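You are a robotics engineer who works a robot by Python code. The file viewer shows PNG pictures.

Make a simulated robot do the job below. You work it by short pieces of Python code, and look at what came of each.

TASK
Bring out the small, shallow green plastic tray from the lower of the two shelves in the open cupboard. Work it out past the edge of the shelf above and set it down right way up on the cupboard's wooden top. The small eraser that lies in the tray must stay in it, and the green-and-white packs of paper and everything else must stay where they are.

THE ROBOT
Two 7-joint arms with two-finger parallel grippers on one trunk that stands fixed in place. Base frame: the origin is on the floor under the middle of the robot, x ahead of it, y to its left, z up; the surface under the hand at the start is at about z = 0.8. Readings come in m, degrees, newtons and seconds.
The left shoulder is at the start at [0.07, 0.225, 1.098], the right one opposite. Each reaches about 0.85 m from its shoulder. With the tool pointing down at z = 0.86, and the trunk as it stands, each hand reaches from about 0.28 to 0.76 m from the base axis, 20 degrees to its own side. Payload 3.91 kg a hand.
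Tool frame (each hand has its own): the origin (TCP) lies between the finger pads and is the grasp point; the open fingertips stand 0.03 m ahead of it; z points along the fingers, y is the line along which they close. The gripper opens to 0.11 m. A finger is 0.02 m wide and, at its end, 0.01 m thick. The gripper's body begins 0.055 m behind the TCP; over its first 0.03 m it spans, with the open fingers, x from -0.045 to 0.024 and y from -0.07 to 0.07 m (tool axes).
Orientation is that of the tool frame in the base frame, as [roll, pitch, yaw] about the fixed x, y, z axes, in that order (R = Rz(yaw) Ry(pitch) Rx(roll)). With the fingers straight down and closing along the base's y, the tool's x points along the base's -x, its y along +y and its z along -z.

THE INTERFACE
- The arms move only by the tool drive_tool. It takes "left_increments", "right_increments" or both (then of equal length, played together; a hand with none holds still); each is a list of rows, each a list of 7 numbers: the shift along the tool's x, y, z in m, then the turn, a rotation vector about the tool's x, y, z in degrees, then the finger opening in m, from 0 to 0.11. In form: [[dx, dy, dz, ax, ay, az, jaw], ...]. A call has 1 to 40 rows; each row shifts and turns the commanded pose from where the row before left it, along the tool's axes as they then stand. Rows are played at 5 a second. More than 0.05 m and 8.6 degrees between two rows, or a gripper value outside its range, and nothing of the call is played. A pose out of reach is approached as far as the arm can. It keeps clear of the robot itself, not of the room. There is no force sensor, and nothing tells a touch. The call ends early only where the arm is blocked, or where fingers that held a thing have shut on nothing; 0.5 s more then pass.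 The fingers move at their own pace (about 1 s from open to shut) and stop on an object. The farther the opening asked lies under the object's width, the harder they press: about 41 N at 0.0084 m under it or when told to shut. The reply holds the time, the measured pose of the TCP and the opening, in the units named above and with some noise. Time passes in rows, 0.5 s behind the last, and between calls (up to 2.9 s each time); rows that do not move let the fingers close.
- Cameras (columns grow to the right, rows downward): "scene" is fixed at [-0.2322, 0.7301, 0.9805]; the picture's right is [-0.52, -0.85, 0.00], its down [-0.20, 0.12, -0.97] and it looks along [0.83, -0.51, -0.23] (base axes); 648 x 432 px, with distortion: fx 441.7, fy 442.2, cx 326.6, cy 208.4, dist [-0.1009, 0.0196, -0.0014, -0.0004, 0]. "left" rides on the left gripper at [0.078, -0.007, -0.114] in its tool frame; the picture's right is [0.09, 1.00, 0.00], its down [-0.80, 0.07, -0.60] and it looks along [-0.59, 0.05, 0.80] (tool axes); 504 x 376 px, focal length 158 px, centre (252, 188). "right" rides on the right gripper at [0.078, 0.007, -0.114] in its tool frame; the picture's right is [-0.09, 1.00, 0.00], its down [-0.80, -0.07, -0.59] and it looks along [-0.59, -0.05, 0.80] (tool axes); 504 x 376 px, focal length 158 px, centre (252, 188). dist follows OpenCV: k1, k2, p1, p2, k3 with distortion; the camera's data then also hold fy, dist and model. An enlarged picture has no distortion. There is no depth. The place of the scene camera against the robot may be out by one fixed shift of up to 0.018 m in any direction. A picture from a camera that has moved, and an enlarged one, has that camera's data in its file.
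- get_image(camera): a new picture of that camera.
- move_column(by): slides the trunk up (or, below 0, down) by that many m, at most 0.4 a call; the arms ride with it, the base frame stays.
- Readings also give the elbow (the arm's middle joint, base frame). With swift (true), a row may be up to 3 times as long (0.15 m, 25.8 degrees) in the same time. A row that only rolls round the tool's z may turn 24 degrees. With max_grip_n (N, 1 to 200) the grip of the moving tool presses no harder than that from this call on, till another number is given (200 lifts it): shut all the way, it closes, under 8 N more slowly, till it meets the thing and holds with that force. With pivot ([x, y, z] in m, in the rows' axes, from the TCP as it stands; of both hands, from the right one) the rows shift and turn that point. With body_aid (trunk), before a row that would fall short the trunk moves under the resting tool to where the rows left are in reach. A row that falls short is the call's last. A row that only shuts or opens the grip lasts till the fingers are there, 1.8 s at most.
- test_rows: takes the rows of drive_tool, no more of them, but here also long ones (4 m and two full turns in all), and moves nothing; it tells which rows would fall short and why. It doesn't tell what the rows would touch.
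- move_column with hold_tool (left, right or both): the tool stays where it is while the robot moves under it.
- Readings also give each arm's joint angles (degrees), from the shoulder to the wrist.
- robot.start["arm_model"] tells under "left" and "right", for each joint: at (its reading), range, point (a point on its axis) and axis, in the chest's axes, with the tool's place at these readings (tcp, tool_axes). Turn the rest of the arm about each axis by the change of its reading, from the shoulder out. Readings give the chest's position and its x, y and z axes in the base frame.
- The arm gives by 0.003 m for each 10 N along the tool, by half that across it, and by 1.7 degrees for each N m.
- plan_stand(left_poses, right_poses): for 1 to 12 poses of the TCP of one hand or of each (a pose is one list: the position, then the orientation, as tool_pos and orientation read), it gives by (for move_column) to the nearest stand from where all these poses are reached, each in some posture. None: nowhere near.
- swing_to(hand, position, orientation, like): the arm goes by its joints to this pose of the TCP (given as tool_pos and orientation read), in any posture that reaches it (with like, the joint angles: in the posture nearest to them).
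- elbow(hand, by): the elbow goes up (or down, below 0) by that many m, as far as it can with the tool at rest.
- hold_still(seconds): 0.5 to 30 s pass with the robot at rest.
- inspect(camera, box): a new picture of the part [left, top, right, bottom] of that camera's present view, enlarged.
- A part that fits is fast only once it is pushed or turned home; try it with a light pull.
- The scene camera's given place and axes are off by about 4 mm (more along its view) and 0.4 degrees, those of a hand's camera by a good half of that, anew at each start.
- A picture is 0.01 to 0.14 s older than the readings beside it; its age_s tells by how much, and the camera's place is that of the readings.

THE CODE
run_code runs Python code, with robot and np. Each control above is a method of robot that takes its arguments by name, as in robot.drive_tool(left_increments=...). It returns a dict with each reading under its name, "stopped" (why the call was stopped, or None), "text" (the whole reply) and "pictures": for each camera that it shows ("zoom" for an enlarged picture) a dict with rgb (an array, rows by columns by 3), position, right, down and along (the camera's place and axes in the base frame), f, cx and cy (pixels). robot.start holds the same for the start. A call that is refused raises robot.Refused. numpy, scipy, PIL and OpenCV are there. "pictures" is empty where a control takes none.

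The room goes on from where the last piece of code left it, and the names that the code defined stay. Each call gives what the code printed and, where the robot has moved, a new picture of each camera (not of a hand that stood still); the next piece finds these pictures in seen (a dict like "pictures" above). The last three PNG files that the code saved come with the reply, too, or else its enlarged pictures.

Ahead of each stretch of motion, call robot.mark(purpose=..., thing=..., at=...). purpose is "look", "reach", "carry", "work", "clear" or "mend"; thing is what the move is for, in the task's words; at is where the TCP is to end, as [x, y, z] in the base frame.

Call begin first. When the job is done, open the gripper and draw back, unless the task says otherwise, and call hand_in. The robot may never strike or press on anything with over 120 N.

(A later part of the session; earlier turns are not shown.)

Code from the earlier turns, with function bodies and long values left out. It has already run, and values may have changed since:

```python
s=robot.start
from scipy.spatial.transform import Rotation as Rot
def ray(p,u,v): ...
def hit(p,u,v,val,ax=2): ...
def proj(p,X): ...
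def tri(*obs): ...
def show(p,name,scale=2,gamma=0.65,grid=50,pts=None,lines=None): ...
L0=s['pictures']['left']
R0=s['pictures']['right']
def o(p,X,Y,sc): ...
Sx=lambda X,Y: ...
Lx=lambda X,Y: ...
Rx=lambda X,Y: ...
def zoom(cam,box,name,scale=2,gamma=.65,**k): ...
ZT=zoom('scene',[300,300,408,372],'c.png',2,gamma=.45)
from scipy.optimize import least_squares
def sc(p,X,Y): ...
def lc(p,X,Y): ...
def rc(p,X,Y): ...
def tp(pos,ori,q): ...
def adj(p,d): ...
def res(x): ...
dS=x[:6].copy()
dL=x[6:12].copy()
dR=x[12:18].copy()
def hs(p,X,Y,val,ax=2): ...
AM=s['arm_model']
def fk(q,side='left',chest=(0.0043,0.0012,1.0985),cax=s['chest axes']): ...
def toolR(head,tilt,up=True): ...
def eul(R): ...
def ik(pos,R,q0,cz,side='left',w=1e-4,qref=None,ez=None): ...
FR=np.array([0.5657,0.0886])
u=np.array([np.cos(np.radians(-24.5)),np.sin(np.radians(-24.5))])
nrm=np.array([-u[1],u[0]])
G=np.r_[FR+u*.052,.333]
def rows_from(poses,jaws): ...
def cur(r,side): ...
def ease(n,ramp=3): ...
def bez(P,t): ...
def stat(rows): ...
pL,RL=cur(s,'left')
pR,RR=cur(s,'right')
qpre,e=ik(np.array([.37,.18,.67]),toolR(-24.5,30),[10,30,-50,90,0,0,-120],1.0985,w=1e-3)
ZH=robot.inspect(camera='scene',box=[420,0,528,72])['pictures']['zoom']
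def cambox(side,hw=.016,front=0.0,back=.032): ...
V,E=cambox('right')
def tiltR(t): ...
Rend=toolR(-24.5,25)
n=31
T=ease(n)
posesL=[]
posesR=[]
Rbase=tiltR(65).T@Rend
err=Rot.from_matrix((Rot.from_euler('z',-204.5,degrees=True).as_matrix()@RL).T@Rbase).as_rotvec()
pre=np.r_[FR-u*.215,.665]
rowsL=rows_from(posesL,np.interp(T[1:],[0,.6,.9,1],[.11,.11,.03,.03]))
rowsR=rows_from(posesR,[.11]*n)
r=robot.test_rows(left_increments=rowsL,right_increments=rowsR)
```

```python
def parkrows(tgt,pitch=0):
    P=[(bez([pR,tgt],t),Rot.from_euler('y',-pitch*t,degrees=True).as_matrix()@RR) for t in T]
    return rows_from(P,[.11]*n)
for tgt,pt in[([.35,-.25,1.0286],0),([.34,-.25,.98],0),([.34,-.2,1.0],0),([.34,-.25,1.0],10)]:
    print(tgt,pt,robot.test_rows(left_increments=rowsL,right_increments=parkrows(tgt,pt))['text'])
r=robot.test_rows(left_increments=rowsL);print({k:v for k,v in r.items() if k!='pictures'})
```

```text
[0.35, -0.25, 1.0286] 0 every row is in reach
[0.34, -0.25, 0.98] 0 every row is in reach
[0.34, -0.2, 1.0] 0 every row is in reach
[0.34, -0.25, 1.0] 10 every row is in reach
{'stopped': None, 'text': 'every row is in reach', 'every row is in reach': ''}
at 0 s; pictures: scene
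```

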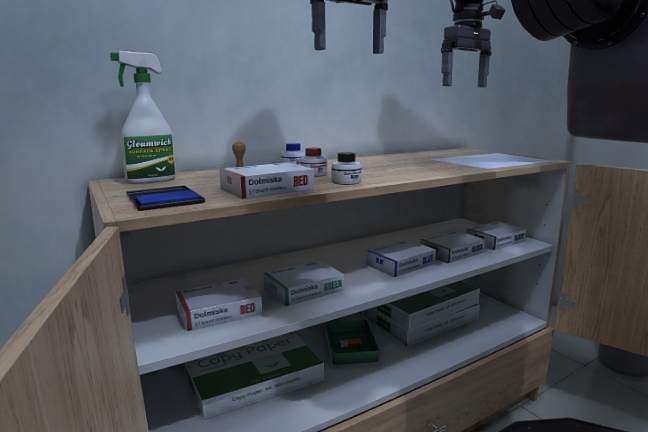

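```python
def handpts(j):
    P=[[x_,sg*(j/2+y_),z_] for x_ in(-.01,.01) for sg in(-1,1) for y_,z_ in((0,.03),(.01,.03),(.016,0),(.018,-.055),(0,-.055))]
    P+=[[x_,y_,z_] for x_ in(-.045,.028) for y_ in(-.07,.07) for z_ in(-.055,-.105)]
    P+=[[.045*np.cos(a),.045*np.sin(a),z_] for a in np.arange(8)*np.pi/4 for z_ in(-.13,-.2)]
    return np.array(P+cambox('left')[0])
posesL=[(bez([pL,[.35,.32,.97],[.34,.26,.76],pre],t),R) for t,(_,R) in zip(T,posesL)]
jaws=np.interp(T[1:],[0,.3,.6,1],[.11,.11,.032,.032])
rowsL=rows_from(posesL,jaws);rowsR=parkrows([.34,-.25,1.0],0)
worst=0
for (p,R),j in zip(posesL[1:],jaws):
    H=p+handpts(j)@R.T;m=H[:,2]<.89
    if m.any(): worst=max(worst,H[m,0].max())
t_=robot.test_rows(left_increments=rowsL,right_increments=rowsR)['text'];print(worst,t_,stat(rowsL))
if worst<.42 and t_.startswith('every'):
    robot.mark(purpose='reach',thing='green plastic tray',at=[float(v) for v in pre])
    r=robot.drive_tool(left_increments=rowsL,right_increments=rowsR);print(r['text'])
```

```text
0.41570718438410215 left hand would fall short: row 14, 15, 16, 17, 18, 19, 20, 21, 22, 23, 24, 25, 26, 27, 28, 29, 30 (row 14: joint 4, 5 at its end (1 is at the shoulder); short by 0.009 m and 4.0 degrees; another posture of the arm reaches the last pose; with body_aid the robot looks for a place from which the rows are in reach) (31, np.float64(0.0168), np.float64(7.4))
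at 0 s; pictures: scene
```

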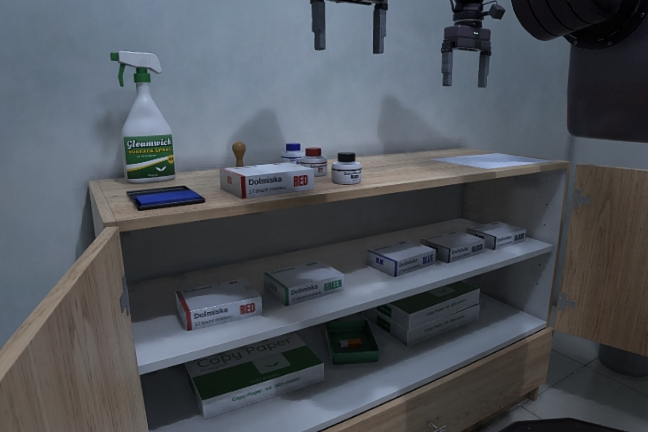

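```python
def mk(c1,c2,pw):
    P=[]
    for t in T:
        R=tiltR(65*t**pw)@Rot.from_euler('z',-204.5*t,degrees=True).as_matrix()@RL
        P.append((bez([pL,c1,c2,pre],t),R))
    worst=0
    for (p,R),j in zip(P[1:],jaws):
        H=p+handpts(j)@R.T;m=H[:,2]<.83
        if m.any(): worst=max(worst,H[m,0].max())
    dmin=min(np.linalg.norm(p-.19*R[:,2]-[.07,.225,1.098]) for p,R in P)
    rows=rows_from(P,jaws)
    return rows,worst,dmin
for c1,c2,pw in[([.385,.32,.95],[.37,.27,.78],1),([.385,.3,.95],[.35,.24,.78],1.6),([.38,.26,.95],[.35,.2,.78],1.8),([.37,.26,.95],[.34,.2,.78],2)]:
    rows,w,d=mk(c1,c2,pw);print(c1,c2,pw,round(w,3),round(d,3),stat(rows),robot.test_rows(left_increments=rows,right_increments=rowsR)['text'])
```

```text
[0.385, 0.32, 0.95] [0.37, 0.27, 0.78] 1 0.419 0.249 (31, np.float64(0.0159), np.float64(7.4)) every row is in reach
[0.385, 0.3, 0.95] [0.35, 0.24, 0.78] 1.6 0.409 0.249 (31, np.float64(0.0159), np.float64(7.86)) every row is in reach
[0.38, 0.26, 0.95] [0.35, 0.2, 0.78] 1.8 0.412 0.247 (31, np.float64(0.016), np.float64(8.04)) left hand would fall short: row 25, 26, 27, 28, 29, 30, 31 (row 25: joint 1 at its end (1 is at the shoulder); short by 0.009 m and 5.0 degrees; another posture of the arm reaches the last pose; with body_aid the robot looks for a place from which the rows are in reach)
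[0.37, 0.26, 0.95] [0.34, 0.2, 0.78] 2 0.409 0.245 (31, np.float64(0.0161), np.float64(8.23)) left hand would fall short: row 25, 26, 27, 28, 29, 30, 31 (row 25: joint 1 at its end (1 is at the shoulder); short by 0.006 m and 3.0 degrees; another posture of the arm reaches the last pose; with body_aid the robot looks for a place from which the rows are in reach)
at 0 s; pictures: scene
```

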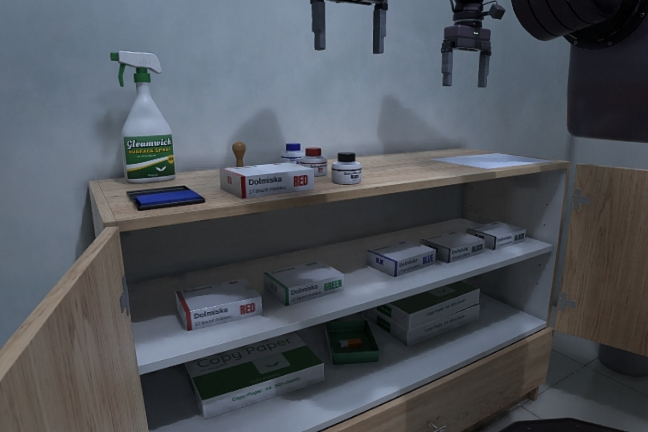

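```python
up=np.array([0,0,.28])
cont=rows_from([(pre,Rend),(G+up,toolR(-24.5,30)),(np.array([.45,.14,.35])+up,toolR(-24.5,30)),(np.array([.295,.2,.37])+up,toolR(0,30)),(np.array([.295,.2,.47])+up,toolR(0,30)),(np.array([.55,-.03,.44])+up,toolR(-15,30))],[.032]*5)
for c1,c2,pw in[([.385,.32,.95],[.37,.27,.78],1),([.385,.3,.95],[.35,.24,.78],1.6),([.385,.32,.95],[.36,.28,.78],1.3),([.385,.34,.95],[.36,.32,.78],1.3),([.385,.36,.95],[.36,.34,.78],1.2),([.385,.38,.95],[.355,.38,.78],1.2),([.39,.34,.95],[.36,.30,.78],1.15)]:
    rows,w,d=mk(c1,c2,pw);print(c1,c2,pw,round(w,3),round(d,3),stat(rows),robot.test_rows(left_increments=rows+cont)['text'])
```

```text
[0.385, 0.32, 0.95] [0.37, 0.27, 0.78] 1 0.419 0.249 (31, np.float64(0.0159), np.float64(7.4)) every row is in reach
[0.385, 0.3, 0.95] [0.35, 0.24, 0.78] 1.6 0.409 0.249 (31, np.float64(0.0159), np.float64(7.86)) every row is in reach
[0.385, 0.32, 0.95] [0.36, 0.28, 0.78] 1.3 0.414 0.254 (31, np.float64(0.0159), np.float64(7.61)) every row is in reach
[0.385, 0.34, 0.95] [0.36, 0.32, 0.78] 1.3 0.414 0.263 (31, np.float64(0.0183), np.float64(7.61)) every row is in reach
[0.385, 0.36, 0.95] [0.36, 0.34, 0.78] 1.2 0.414 0.268 (31, np.float64(0.0197), np.float64(7.54)) every row is in reach
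[0.385, 0.38, 0.95] [0.355, 0.38, 0.78] 1.2 0.412 0.278 (31, np.float64(0.0226), np.float64(7.54)) every row is in reach
[0.39, 0.34, 0.95] [0.36, 0.3, 0.78] 1.15 0.416 0.258 (31, np.float64(0.0171), np.float64(7.5)) every row is in reach
at 0 s; pictures: scene
```

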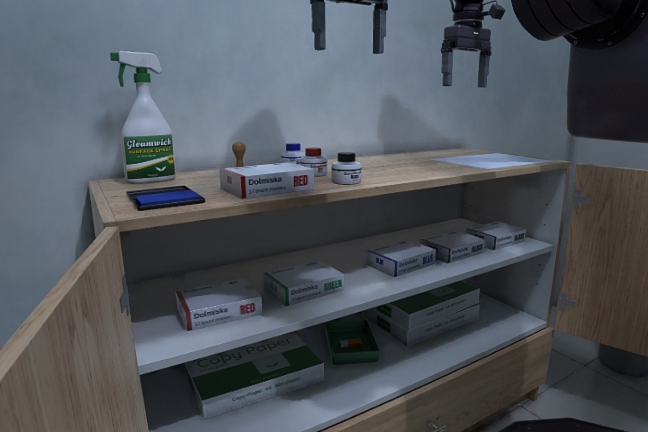

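```python
rowsL,w,d=mk([.385,.34,.95],[.355,.32,.78],1.3)
t_=robot.test_rows(left_increments=rowsL,right_increments=rowsR)['text'];print(w,t_)
if t_.startswith('every'):
    robot.mark(purpose='reach',thing='green plastic tray',at=[float(v) for v in pre])
    r=robot.drive_tool(left_increments=rowsL,right_increments=rowsR);print(r['text'])
```

```text
0.4115856307979781 every row is in reach
time_s: 7.5
left_tool_pos: [0.3687, 0.1773, 0.6648]
left_orientation: [-180.0, -64.8, -24.5]
left_finger_gap: 0.032
left_joint angles: [-1.3, 65.1, -72.3, 115.8, 40.1, -10.2, -140.1]
left_elbow: [0.0738, 0.4902, 0.9526]
right_tool_pos: [0.3396, -0.2519, 0.9987]
right_orientation: [-179.9, -0.1, -179.9]
right_finger_gap: 0.1101
right_joint angles: [161.5, 57.1, -133.1, 132.9, -83.9, 38.7, 153.7]
right_elbow: [0.14, -0.47, 1.2617]
left joints allow a turn about the tool's z of: [30.0, -360.0]
right joints allow a turn about the tool's z of: [10.0, -320.0]
trunk travel left (down, up): [-0.593, 0.347]
chest position: [0.0019, 0.0001, 1.0978]
chest axes: [[1.0, 0.0, -0.0021], [0.0, 1.0, -0.0001], [0.0021, 0.0001, 1.0]]
at 7 s; pictures: scene, right, left
```

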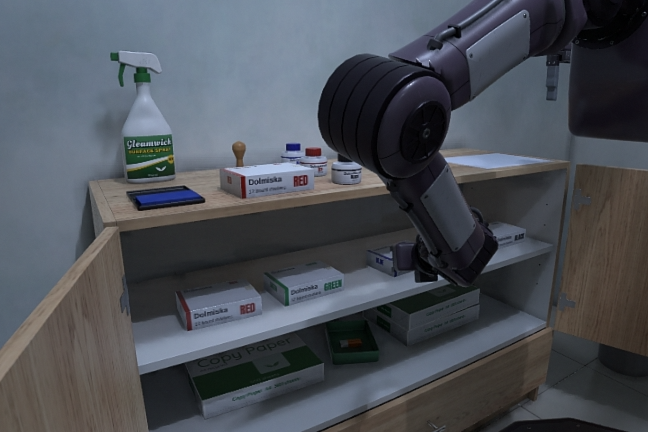

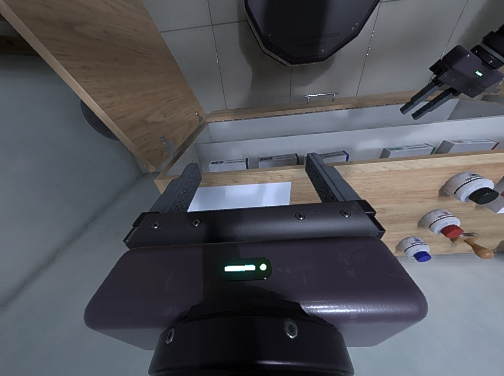

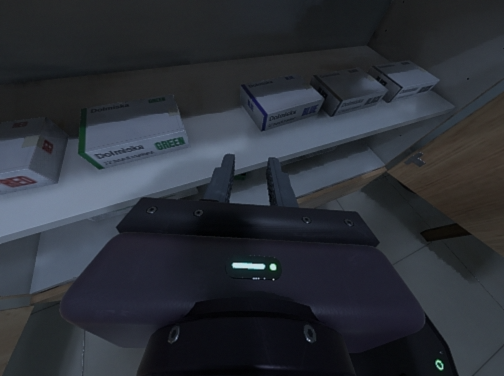

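```python
L1=seen['left'];R1=seen['right']
robot.mark(purpose='reach',thing='green plastic tray',at=[0.369,0.177,0.375])
r=robot.move_column(by=-0.29);print(r['text'])
L2=robot.get_image(camera='left')['pictures']['left'];show(L2,'a.png',3,gamma=.5)
LT=zoom('left',[160,40,340,175],'b.png',3,gamma=.5)
RT=zoom('right',[270,70,504,245],'c.png',3,gamma=.5)
```

```text
time_s: 11.4
left_tool_pos: [0.3694, 0.1788, 0.3745]
left_orientation: [-180.0, -64.8, -24.5]
left_finger_gap: 0.032
left_joint angles: [-1.8, 65.3, -71.6, 116.1, 39.8, -10.2, -140.1]
left_elbow: [0.0697, 0.4898, 0.6652]
right_tool_pos: [0.3391, -0.2513, 0.7103]
right_orientation: [-179.9, -0.1, -179.9]
right_finger_gap: 0.1101
right_joint angles: [162.0, 56.8, -133.4, 132.8, -83.9, 39.1, 153.6]
right_elbow: [0.1376, -0.469, 0.9697]
trunk travel left (down, up): [-0.303, 0.637]
chest position: [0.0007, -0.0008, 0.8072]
chest axes: [[1.0, 0.0, -0.0021], [0.0, 1.0, -0.0001], [0.0021, 0.0001, 1.0]]
at 11 s; pictures: scene, right, left, a.png, b.png, c.png
```

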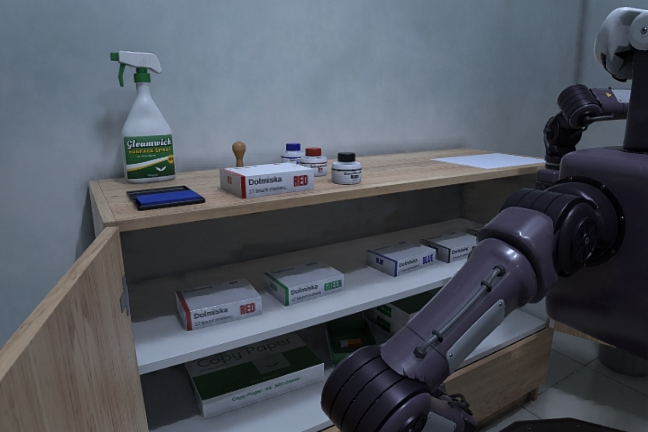

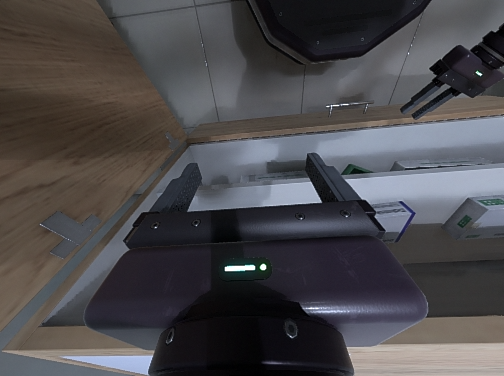

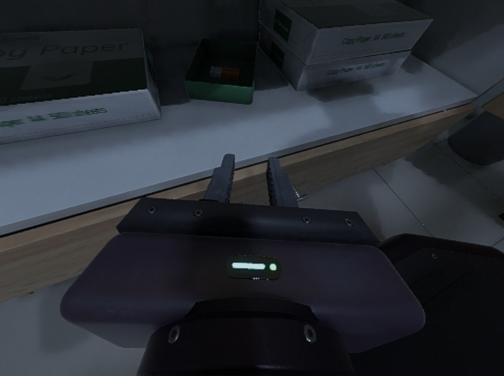

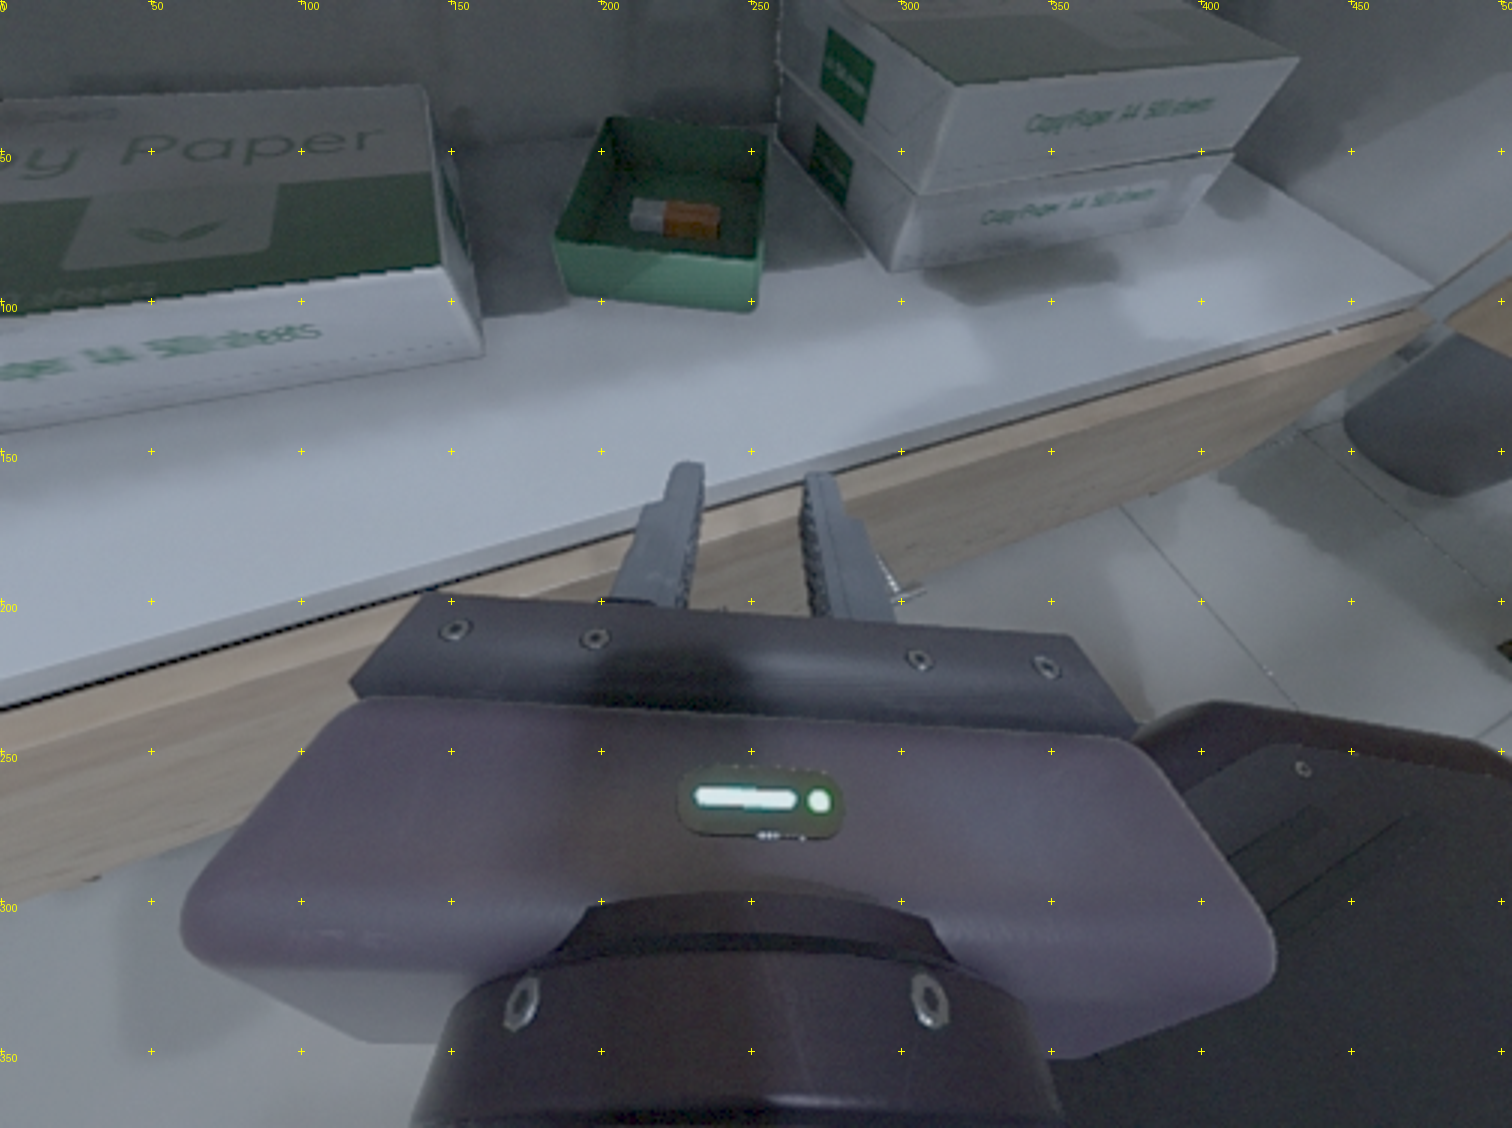

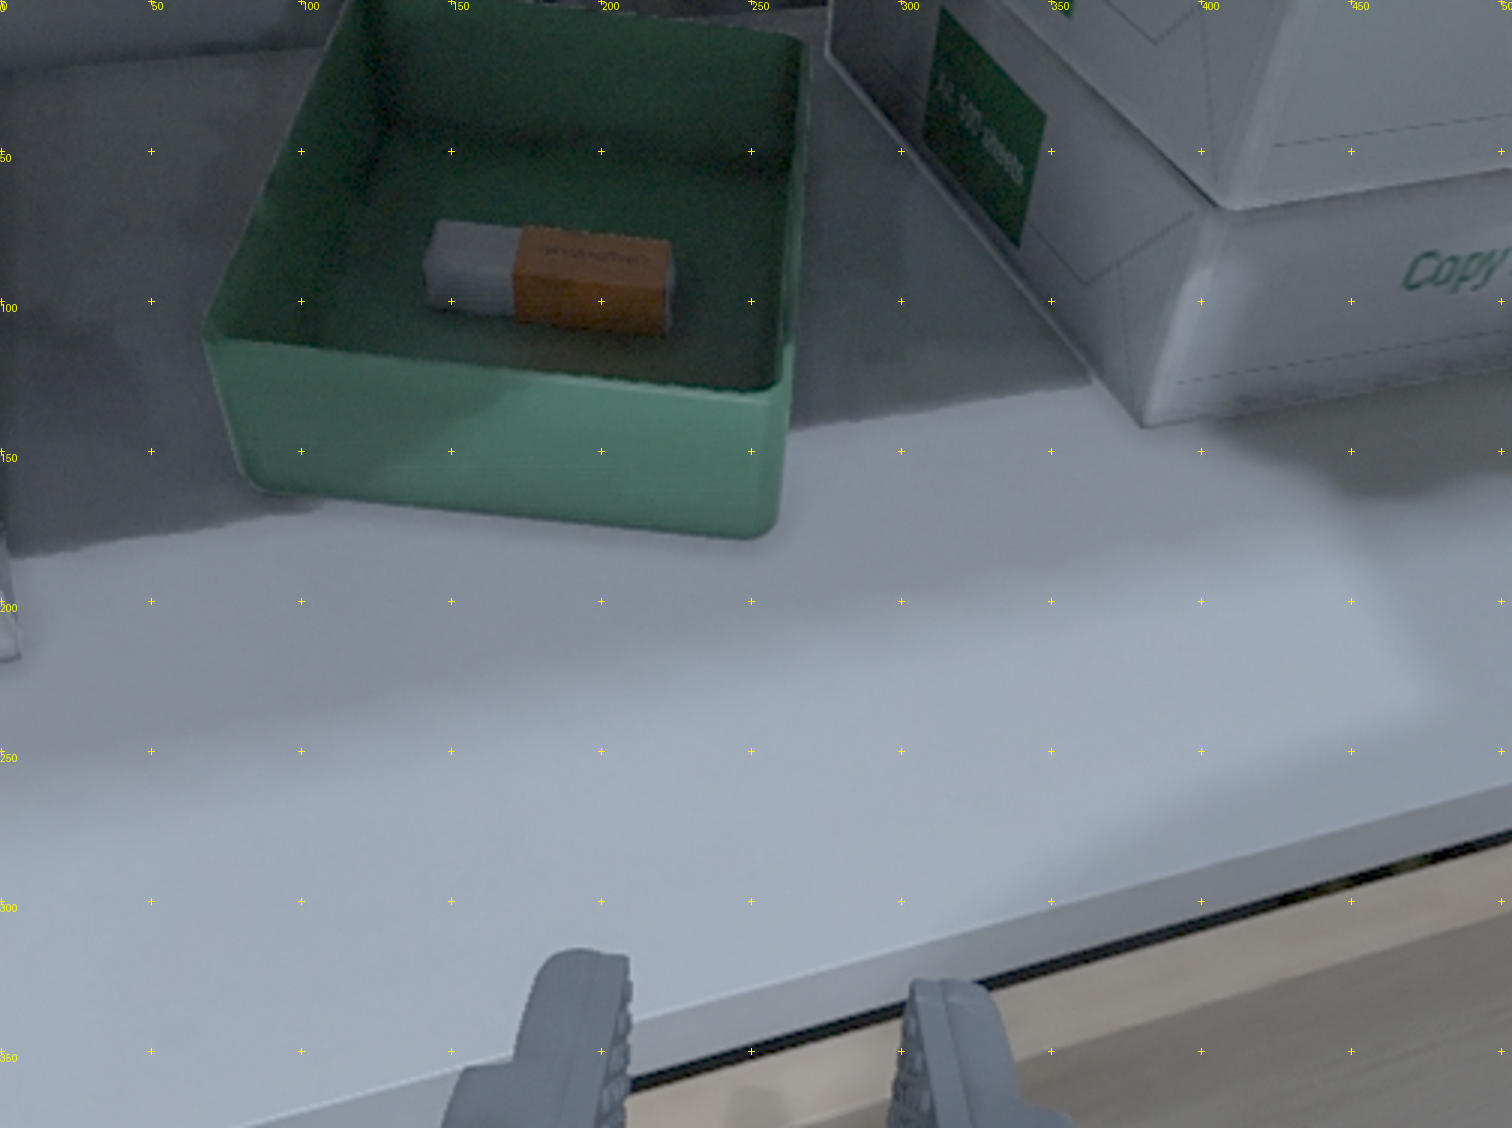

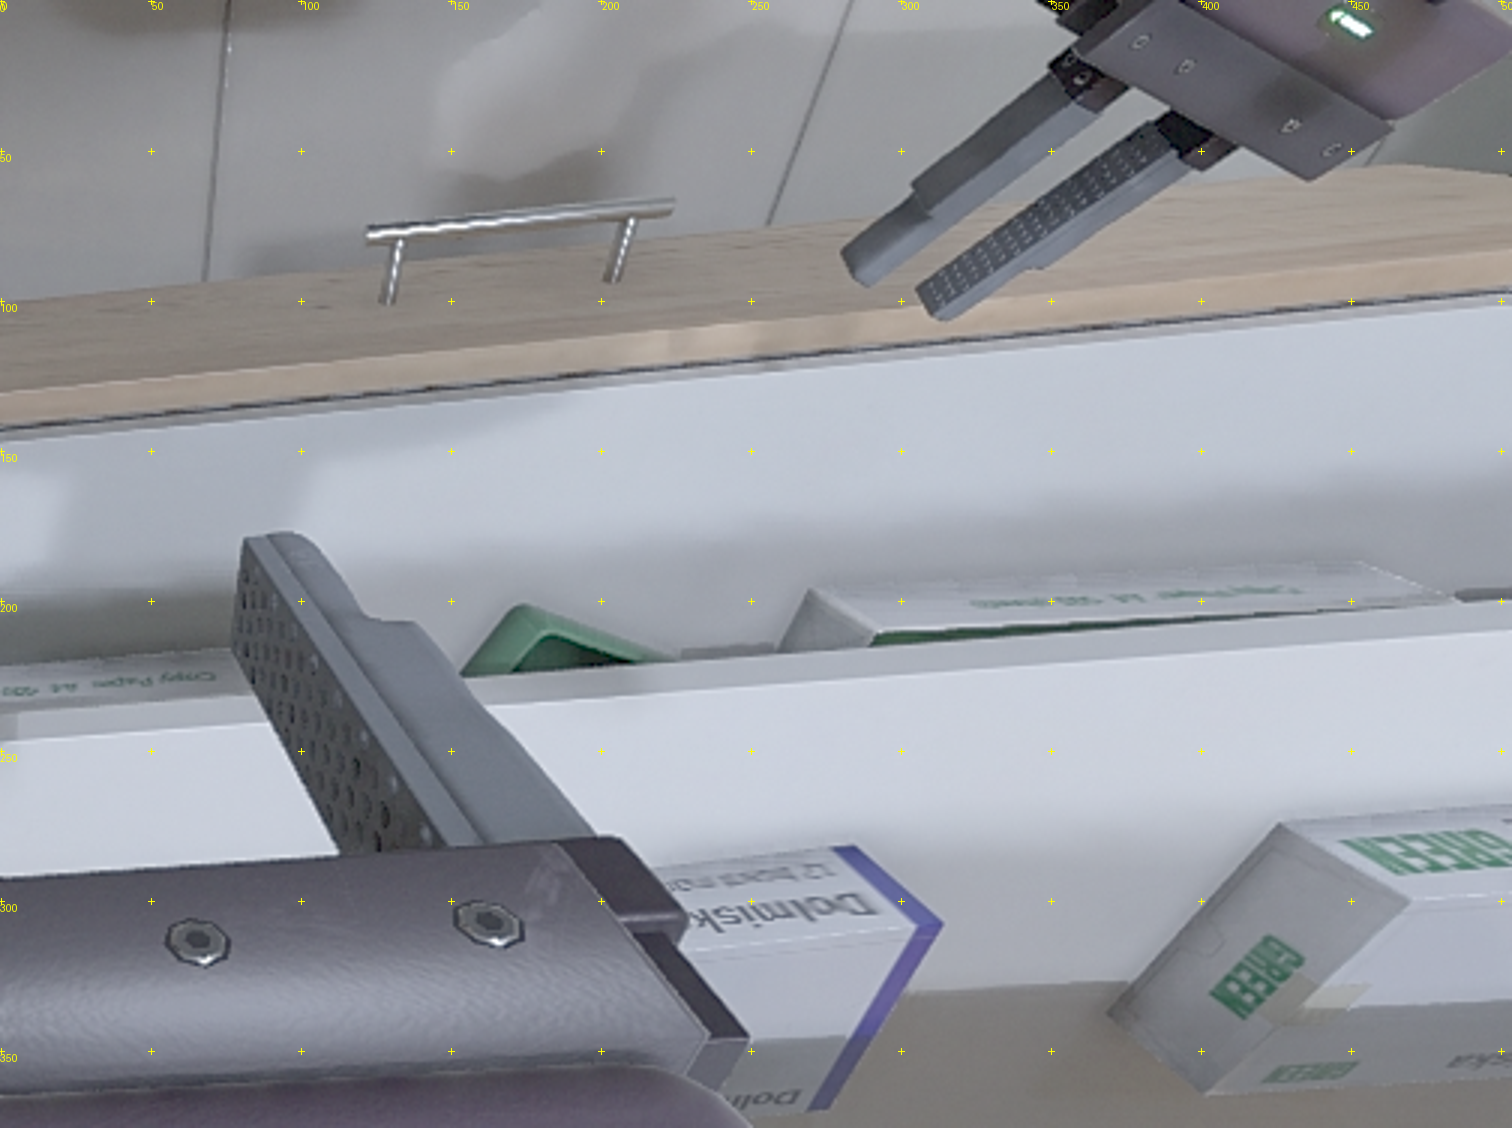

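```python
def camR(p): return np.c_[p['right'],p['down'],p['along']]
def adjh(p,side='left'):
    p0,d=(L0,dL) if side=='left' else (R0,dR)
    M=camR(p)@camR(p0).T
    return adj(p,np.r_[M@d[:3],M@d[3:]])
def traylines(FR,u,z0=.3,h=.035,Lg=.17,W=.123):
    nn=np.array([-u[1],u[0]]);C=[FR,FR+u*Lg,FR+u*Lg+nn*W,FR+nn*W,FR]
    return [[np.r_[c,z0] for c in C],[np.r_[c,z0+h] for c in C]]
edge=[[.448,y,.3] for y in np.linspace(-.1,.4,5)]
show(adjh(LT),'a.png',3,gamma=.5,lines=traylines(FR,u)+[edge],pts=[[.5859,-.0249,.3],[.5764,.2516,.3]])
show(adjh(L1),'b.png',3,gamma=.5,lines=[[[.459,y,z] for y in np.linspace(-.47,.5,15)] for z in(.552,.534)])
for nm,a,b in[('er TR back',(722,462),(671,241)),('er mid back',(565,473),(523,226)),('er mid front bot',(579,563),(516,321)),('er R front bot',(736,556),(664,336)),('label',(1071,398),(1019,250)),('label t',(1073,284),(1047,116))]:
    print(nm,tri((adj(ZT,dS),a[0]/2-.5,a[1]/2-.5),(adjh(LT),b[0]/3-.5,b[1]/3-.5)))
```

```text
er TR back (array([0.6628, 0.0808, 0.3184]), [0.001, 0.001])
er mid back (array([0.6791, 0.1146, 0.3177]), [0.001, 0.001])
er mid front bot (array([0.6598, 0.1233, 0.3066]), [0.0012, 0.0012])
er R front bot (array([0.6445, 0.0894, 0.3062]), [0.0007, 0.0007])
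label (array([ 0.6542, -0.0175,  0.31  ]), [0.0011, 0.0011])
label t (array([ 0.6589, -0.0206,  0.3379]), [0.0012, 0.0012])
at 11 s; pictures: a.png, b.png
```

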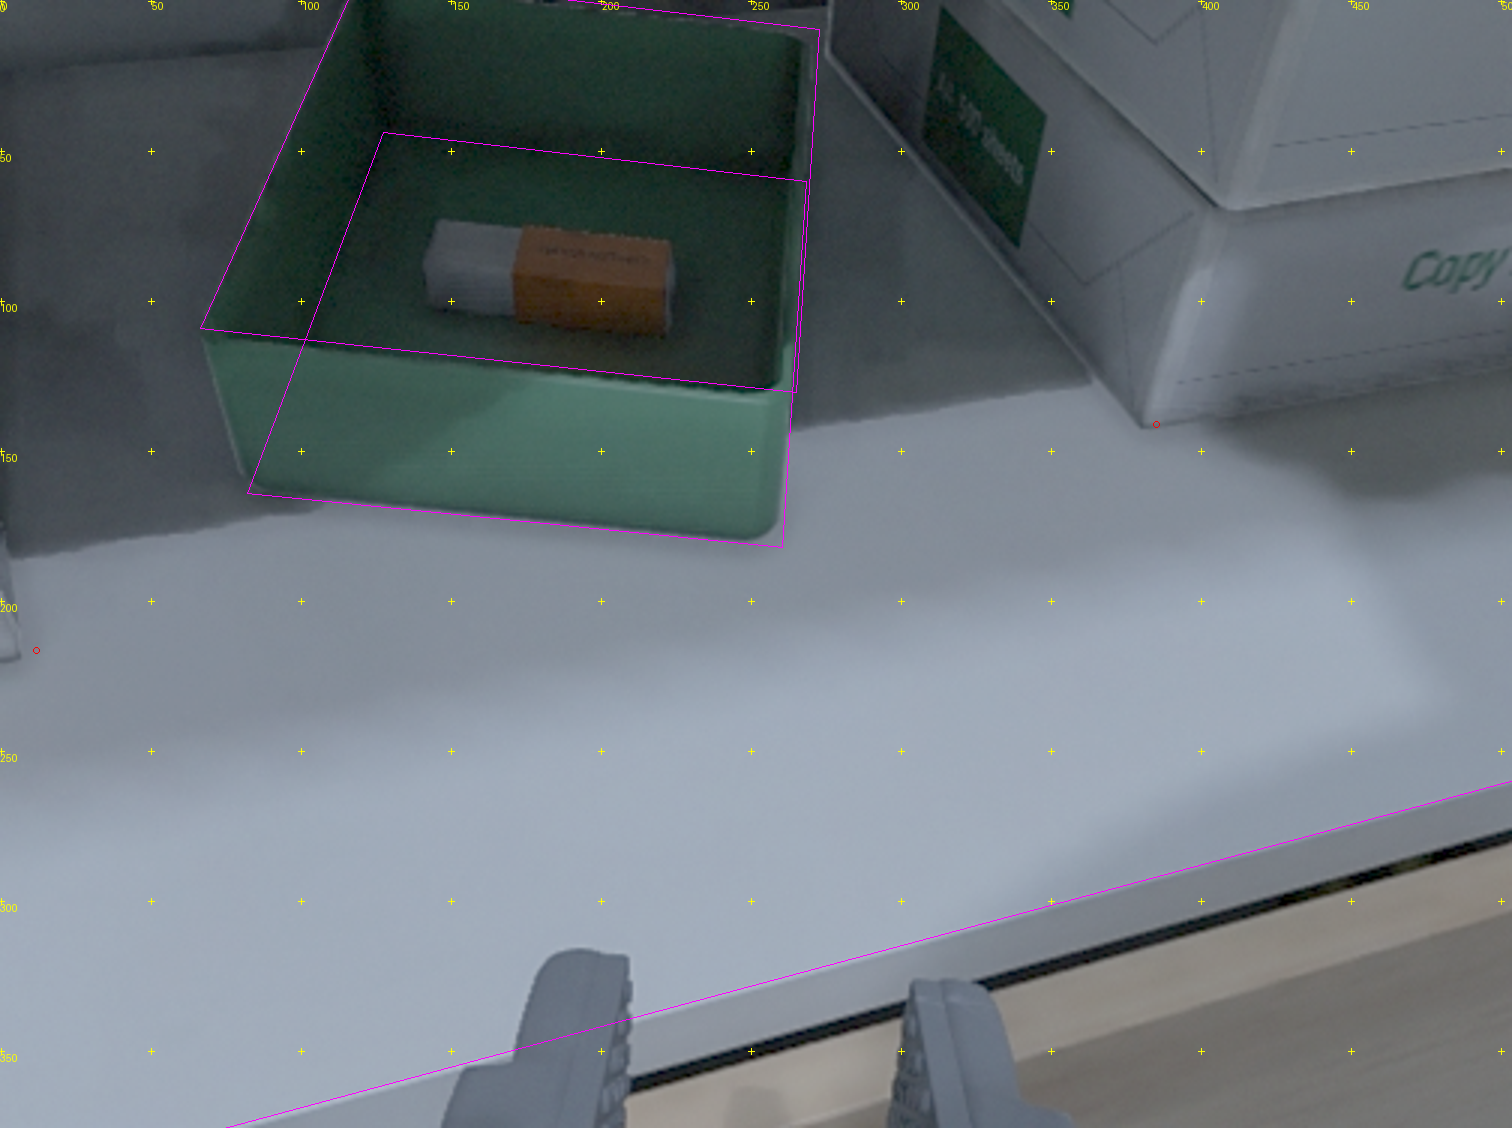

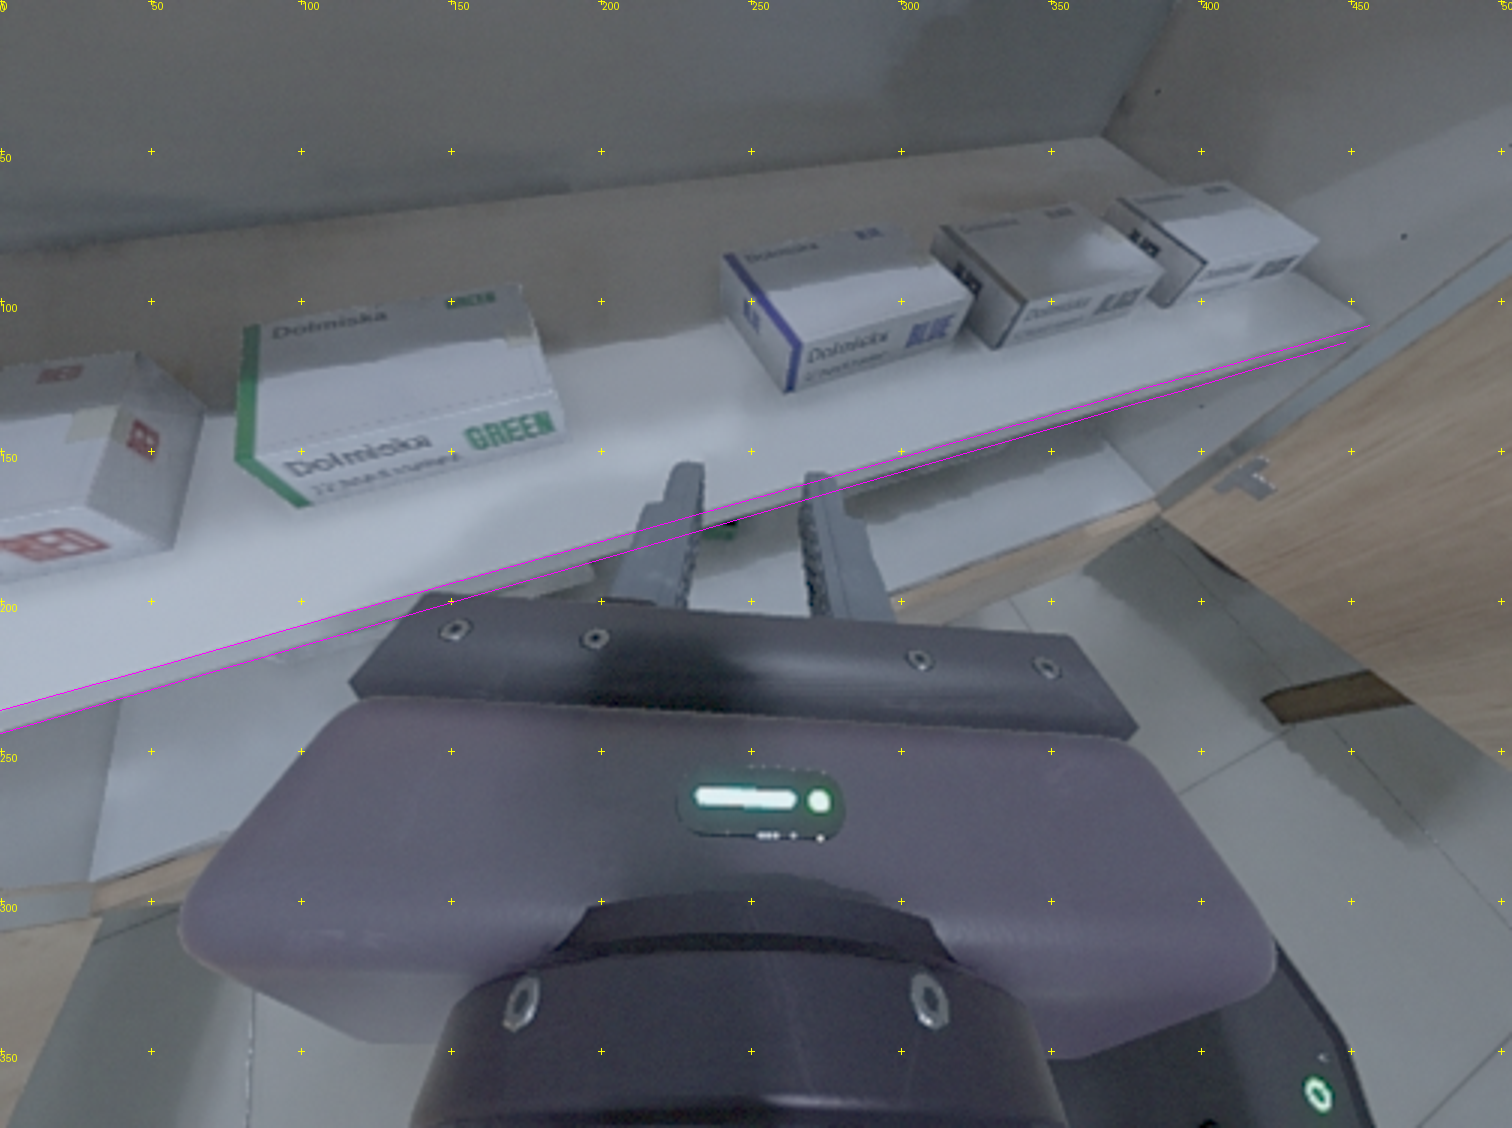

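```python
def line(p0,R0_,p1,R1,n,ramp=3,via=()):
    rv=Rot.from_matrix(R1@R0_.T).as_rotvec()
    return [(bez([p0,*via,p1],t),Rot.from_rotvec(rv*t).as_matrix()@R0_) for t in ease(n,ramp)]
p,R=cur(r,'left')
W0=FR+nrm*.002
hov=np.r_[W0-u*.022,.365];Rh=toolR(-24.5,24)
P=line(p,R,hov,Rh,10,via=[np.r_[W0-u*.12,.362]])
for pp,RRr in P[5:]:
    H=pp+handpts(.032)@RRr.T;print(pp,H[:,2].max().round(3),H[:,2].min().round(3))
rows=rows_from(P,[.032]*10);t_=robot.test_rows(left_increments=rows)['text'];print(t_,stat(rows))
if t_.startswith('every'):
    robot.mark(purpose='reach',thing='green plastic tray',at=[float(v) for v in hov])
    r=robot.drive_tool(left_increments=rows);print(r['text'])
    LT2=robot.inspect(camera='left',box=[110,50,330,215])['pictures']['zoom'];show(adjh(LT2),'a.png',3,gamma=.5,lines=traylines(FR,u,h=.033))
    zoom('scene',[260,270,500,430],'b.png',2,gamma=.5)
    zoom('right',[290,60,504,220],'c.png',2,gamma=.5)
```

```text
[0.4576 0.1397 0.3659] 0.521 0.344
[0.4798 0.1297 0.3649] 0.52 0.343
[0.502  0.1197 0.3645] 0.519 0.343
[0.5242 0.1097 0.3645] 0.519 0.343
[0.5391 0.1029 0.3648] 0.519 0.343
[0.5465 0.0995 0.365 ] 0.52 0.344
every row is in reach (10, np.float64(0.0244), np.float64(0.15))
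time_s: 13.9
left_tool_pos: [0.5461, 0.098, 0.3674]
left_orientation: [179.6, -66.3, -23.8]
left_finger_gap: 0.032
left_joint angles: [19.1, 40.4, -64.8, 92.6, 17.9, -17.0, -135.0]
left_elbow: [0.1581, 0.4074, 0.5842]
right_tool_pos: [0.3384, -0.252, 0.7094]
right_orientation: [-179.9, -0.1, -179.9]
right_finger_gap: 0.1101
right_joint angles: [161.9, 56.9, -133.4, 132.8, -83.8, 38.9, 153.7]
right_elbow: [0.1376, -0.469, 0.9697]
left joints allow a turn about the tool's z of: [80.0, -240.0]
trunk travel left (down, up): [-0.303, 0.637]
chest position: [0.0028, -0.0005, 0.8072]
chest axes: [[1.0, 0.0, -0.0029], [0.0, 1.0, 0.0004], [0.0029, -0.0004, 1.0]]
at 14 s; pictures: scene, left, a.png, b.png, c.png
```

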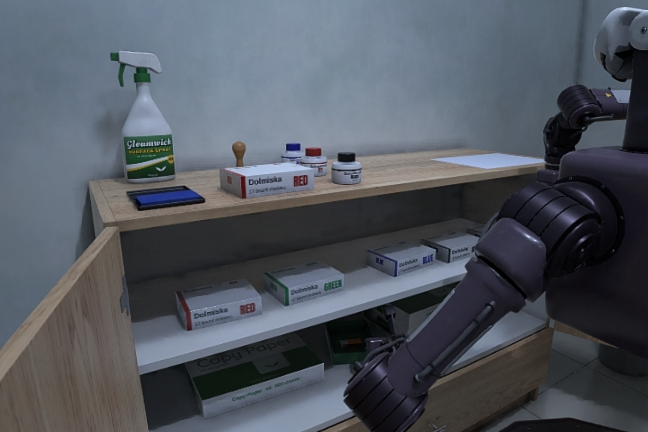

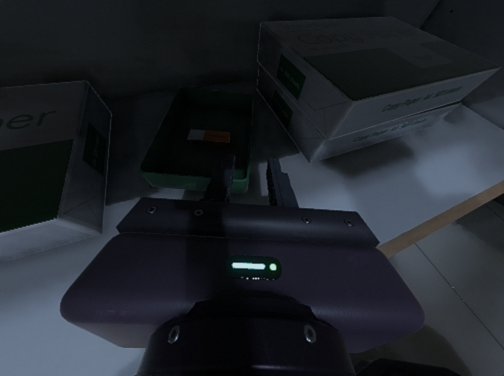

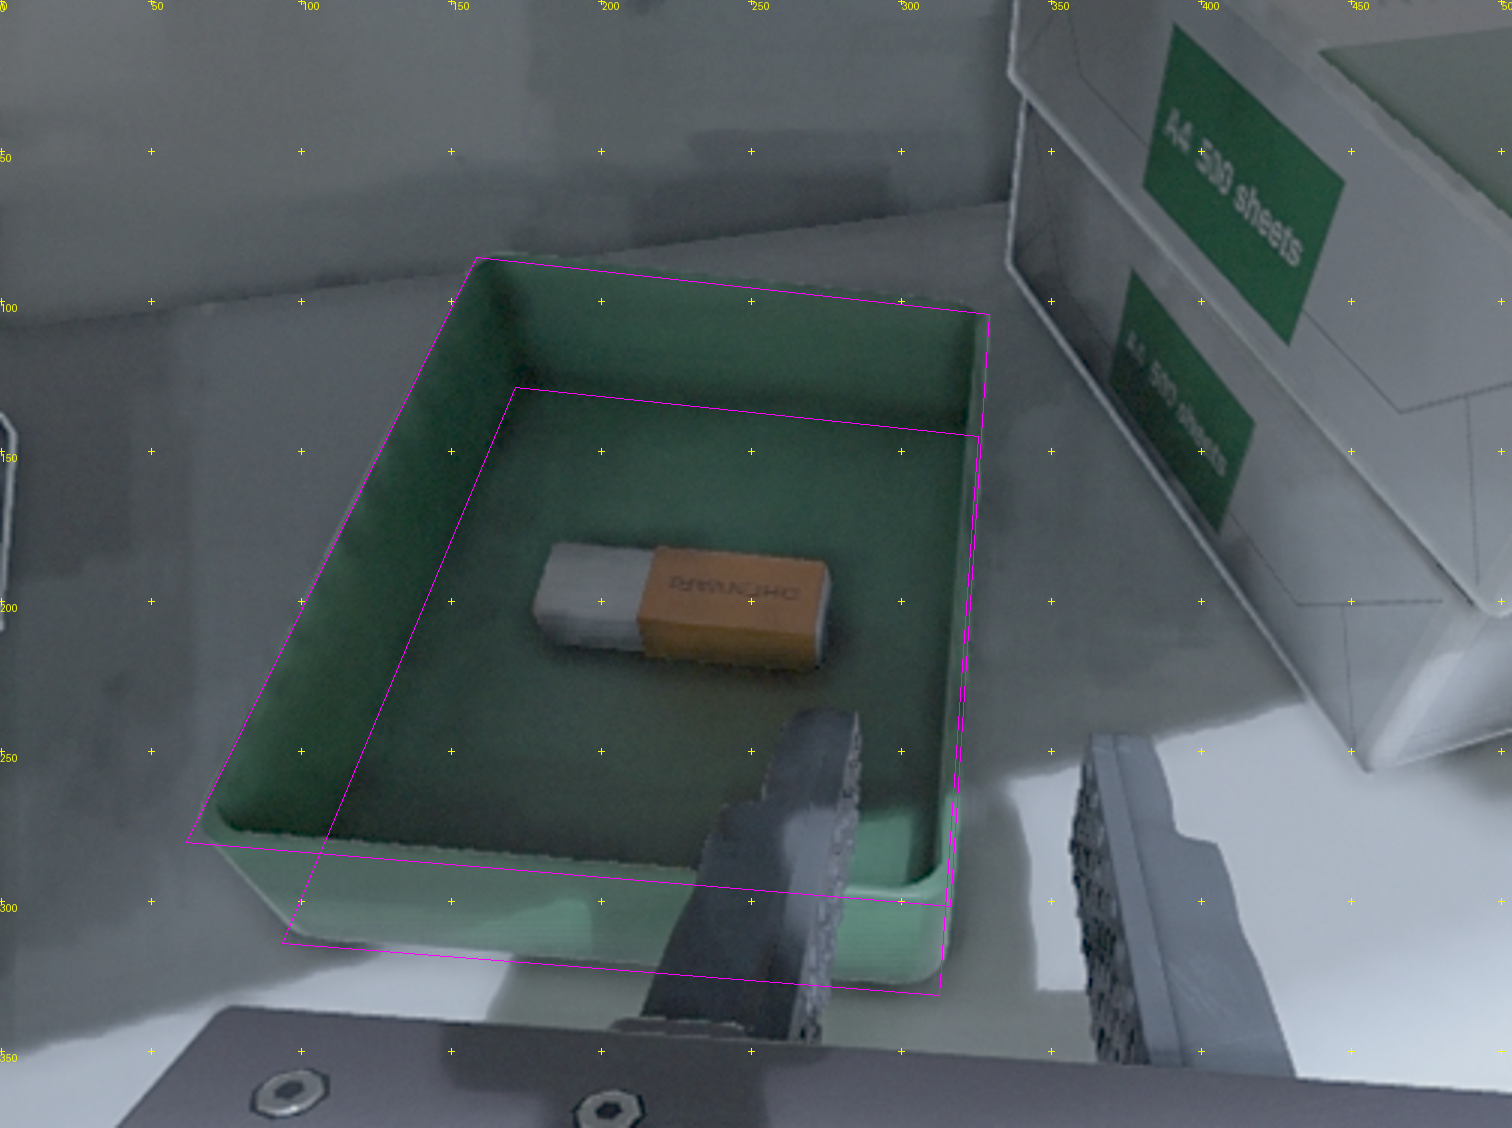

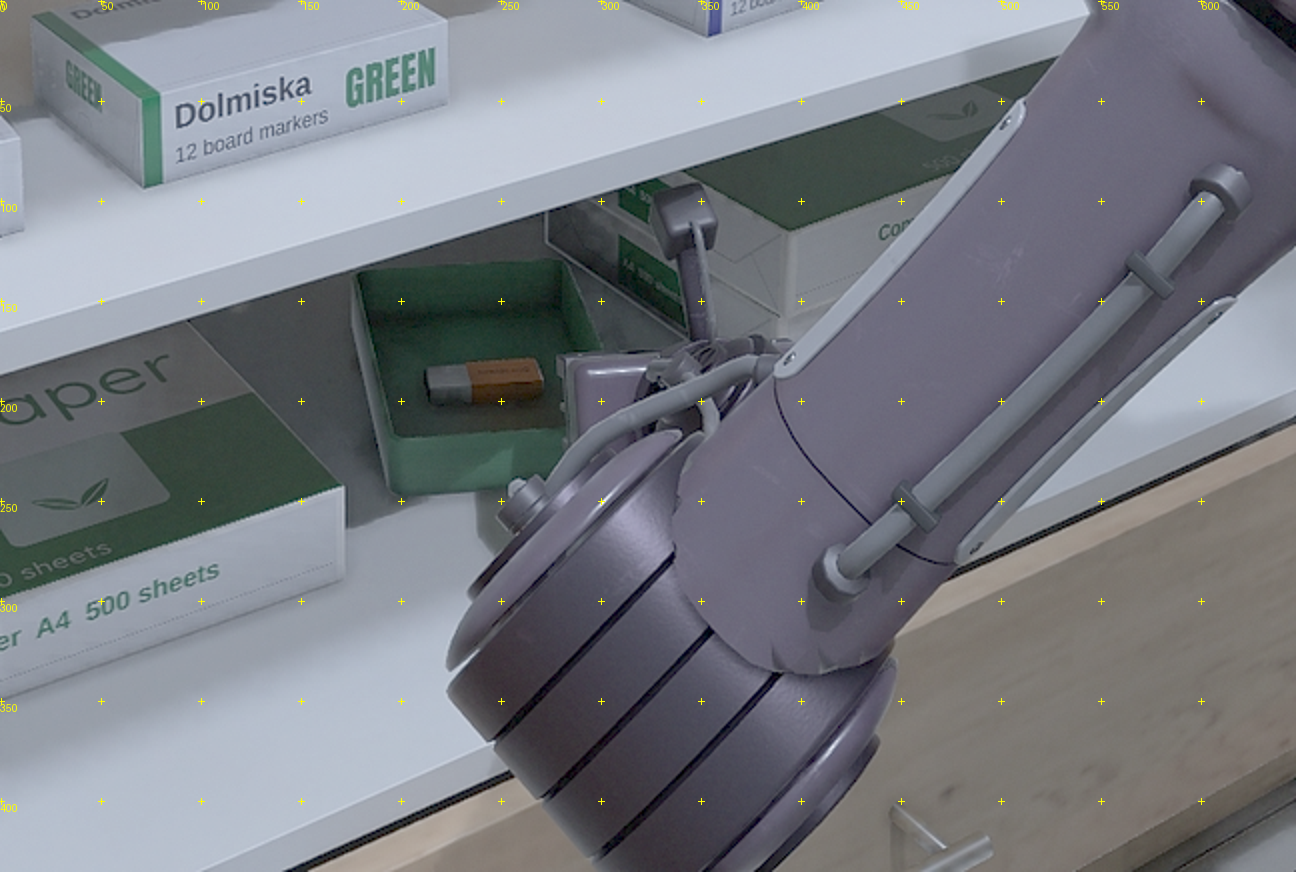

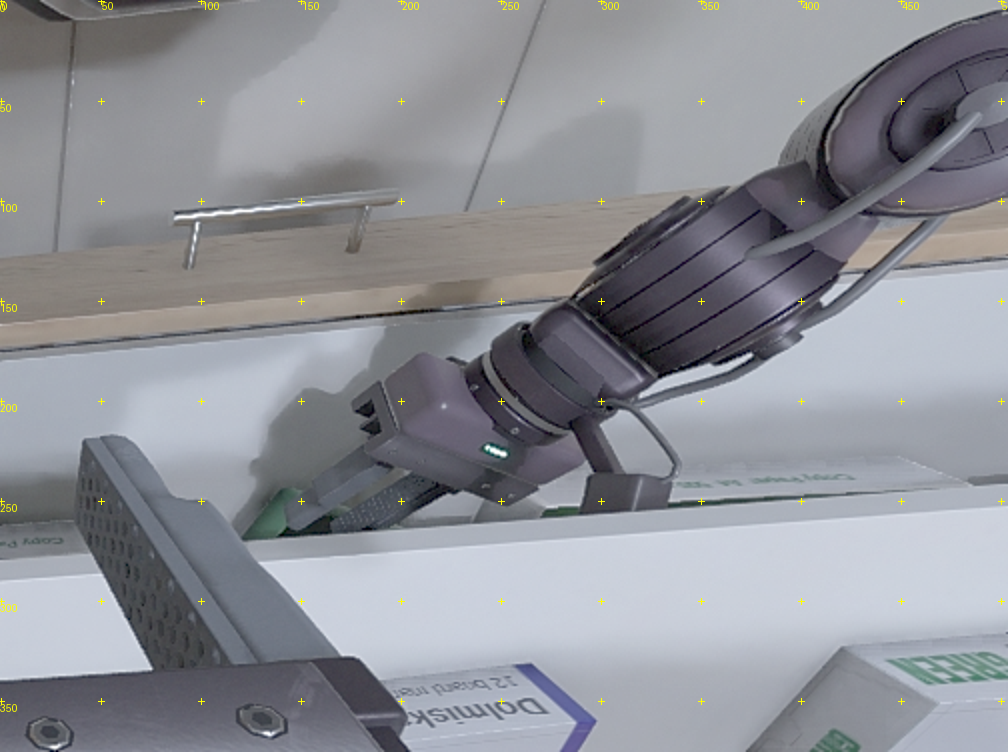

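```python
p,R=cur(r,'left')
W0=FR+nrm*.001
G=np.r_[W0+u*.055,.3335];Rg=toolR(-24.5,30)
P=line(p,R,G,Rg,7,ramp=2,via=[np.r_[W0+u*.025,.357]])
for pp,RRr in P:
    H=pp+handpts(.024)@RRr.T;tip=pp+RRr@[-.01,0,.03];print(pp,H[:,2].max().round(3),'tip u,z',((tip[:2]-FR)@u).round(3),tip[2].round(3))
rows=rows_from(P,[.024]*7)
robot.mark(purpose='reach',thing='green plastic tray',at=[float(v) for v in G])
r=robot.drive_tool(left_increments=rows);print(r['text'])
p,R=cur(r,'left');print('err',p-G,(p[:2]-FR)@nrm,Rot.from_matrix(R@Rg.T).as_rotvec(degrees=True))
LT3=robot.inspect(camera='left',box=[80,60,330,247])['pictures']['zoom'];show(adjh(LT3),'a.png',3,gamma=.5,lines=traylines(FR,u,h=.034))
if r['stopped'] is None and np.linalg.norm(p-G)<.004:
    r=robot.drive_tool(left_increments=[[0,0,0,0,0,0,0]]);print(r['text'])
    LT4=robot.inspect(camera='left',box=[80,60,330,247])['pictures']['zoom'];show(adjh(LT4),'b.png',3,gamma=.5,lines=traylines(FR,u,h=.034))
```

```text
[0.5461 0.098  0.3674] 0.522 tip u,z 0.002 0.346
[0.5531 0.0949 0.3656] 0.52 tip u,z 0.009 0.344
[0.5665 0.089  0.3614] 0.518 tip u,z 0.023 0.34
[0.5791 0.0834 0.3565] 0.514 tip u,z 0.037 0.334
[0.5907 0.0782 0.3508] 0.509 tip u,z 0.049 0.328
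[0.6015 0.0733 0.3444] 0.504 tip u,z 0.061 0.321
[0.6115 0.0688 0.3373] 0.498 tip u,z 0.071 0.314
[0.6162 0.0667 0.3335] 0.495 tip u,z 0.076 0.31
time_s: 15.7
left_tool_pos: [0.6171, 0.0669, 0.3327]
left_orientation: [-179.6, -60.0, -25.1]
left_finger_gap: 0.0243
left_joint angles: [29.0, 27.2, -64.4, 72.9, 6.1, -17.2, -132.0]
left_elbow: [0.2129, 0.3475, 0.569]
right_tool_pos: [0.3385, -0.2522, 0.7093]
right_orientation: [-179.9, -0.1, -179.9]
right_finger_gap: 0.1101
right_joint angles: [161.9, 56.9, -133.4, 132.9, -83.8, 38.9, 153.7]
right_elbow: [0.1376, -0.469, 0.9697]
left joints allow a turn about the tool's z of: [100.0, -170.0]
trunk travel left (down, up): [-0.303, 0.637]
chest position: [0.0031, -0.0007, 0.8072]
chest axes: [[1.0, 0.0, -0.0032], [0.0, 1.0, 0.0006], [0.0032, -0.0006, 1.0]]
err [ 0.0009  0.0002 -0.0008] 0.0015690730945097022 [ 0.1816 -0.0839 -0.2536]
time_s: 16.6
left_tool_pos: [0.6172, 0.0664, 0.3307]
left_orientation: [-179.7, -59.9, -25.0]
left_finger_gap: 0.0022
left_joint angles: [29.1, 27.1, -64.3, 72.7, 6.0, -17.1, -132.0]
left_elbow: [0.2129, 0.3475, 0.569]
right_tool_pos: [0.3385, -0.2522, 0.7093]
right_orientation: [180.0, -0.1, -179.9]
right_finger_gap: 0.1101
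right_joint angles: [161.9, 56.9, -133.4, 132.8, -83.8, 38.9, 153.7]
right_elbow: [0.1376, -0.469, 0.9697]
left joints allow a turn about the tool's z of: [100.0, -170.0]
trunk travel left (down, up): [-0.303, 0.637]
chest position: [0.0032, -0.0007, 0.8072]
chest axes: [[1.0, 0.0, -0.0033], [0.0, 1.0, 0.0006], [0.0033, -0.0006, 1.0]]
at 17 s; pictures: scene, left, a.png, b.png
```

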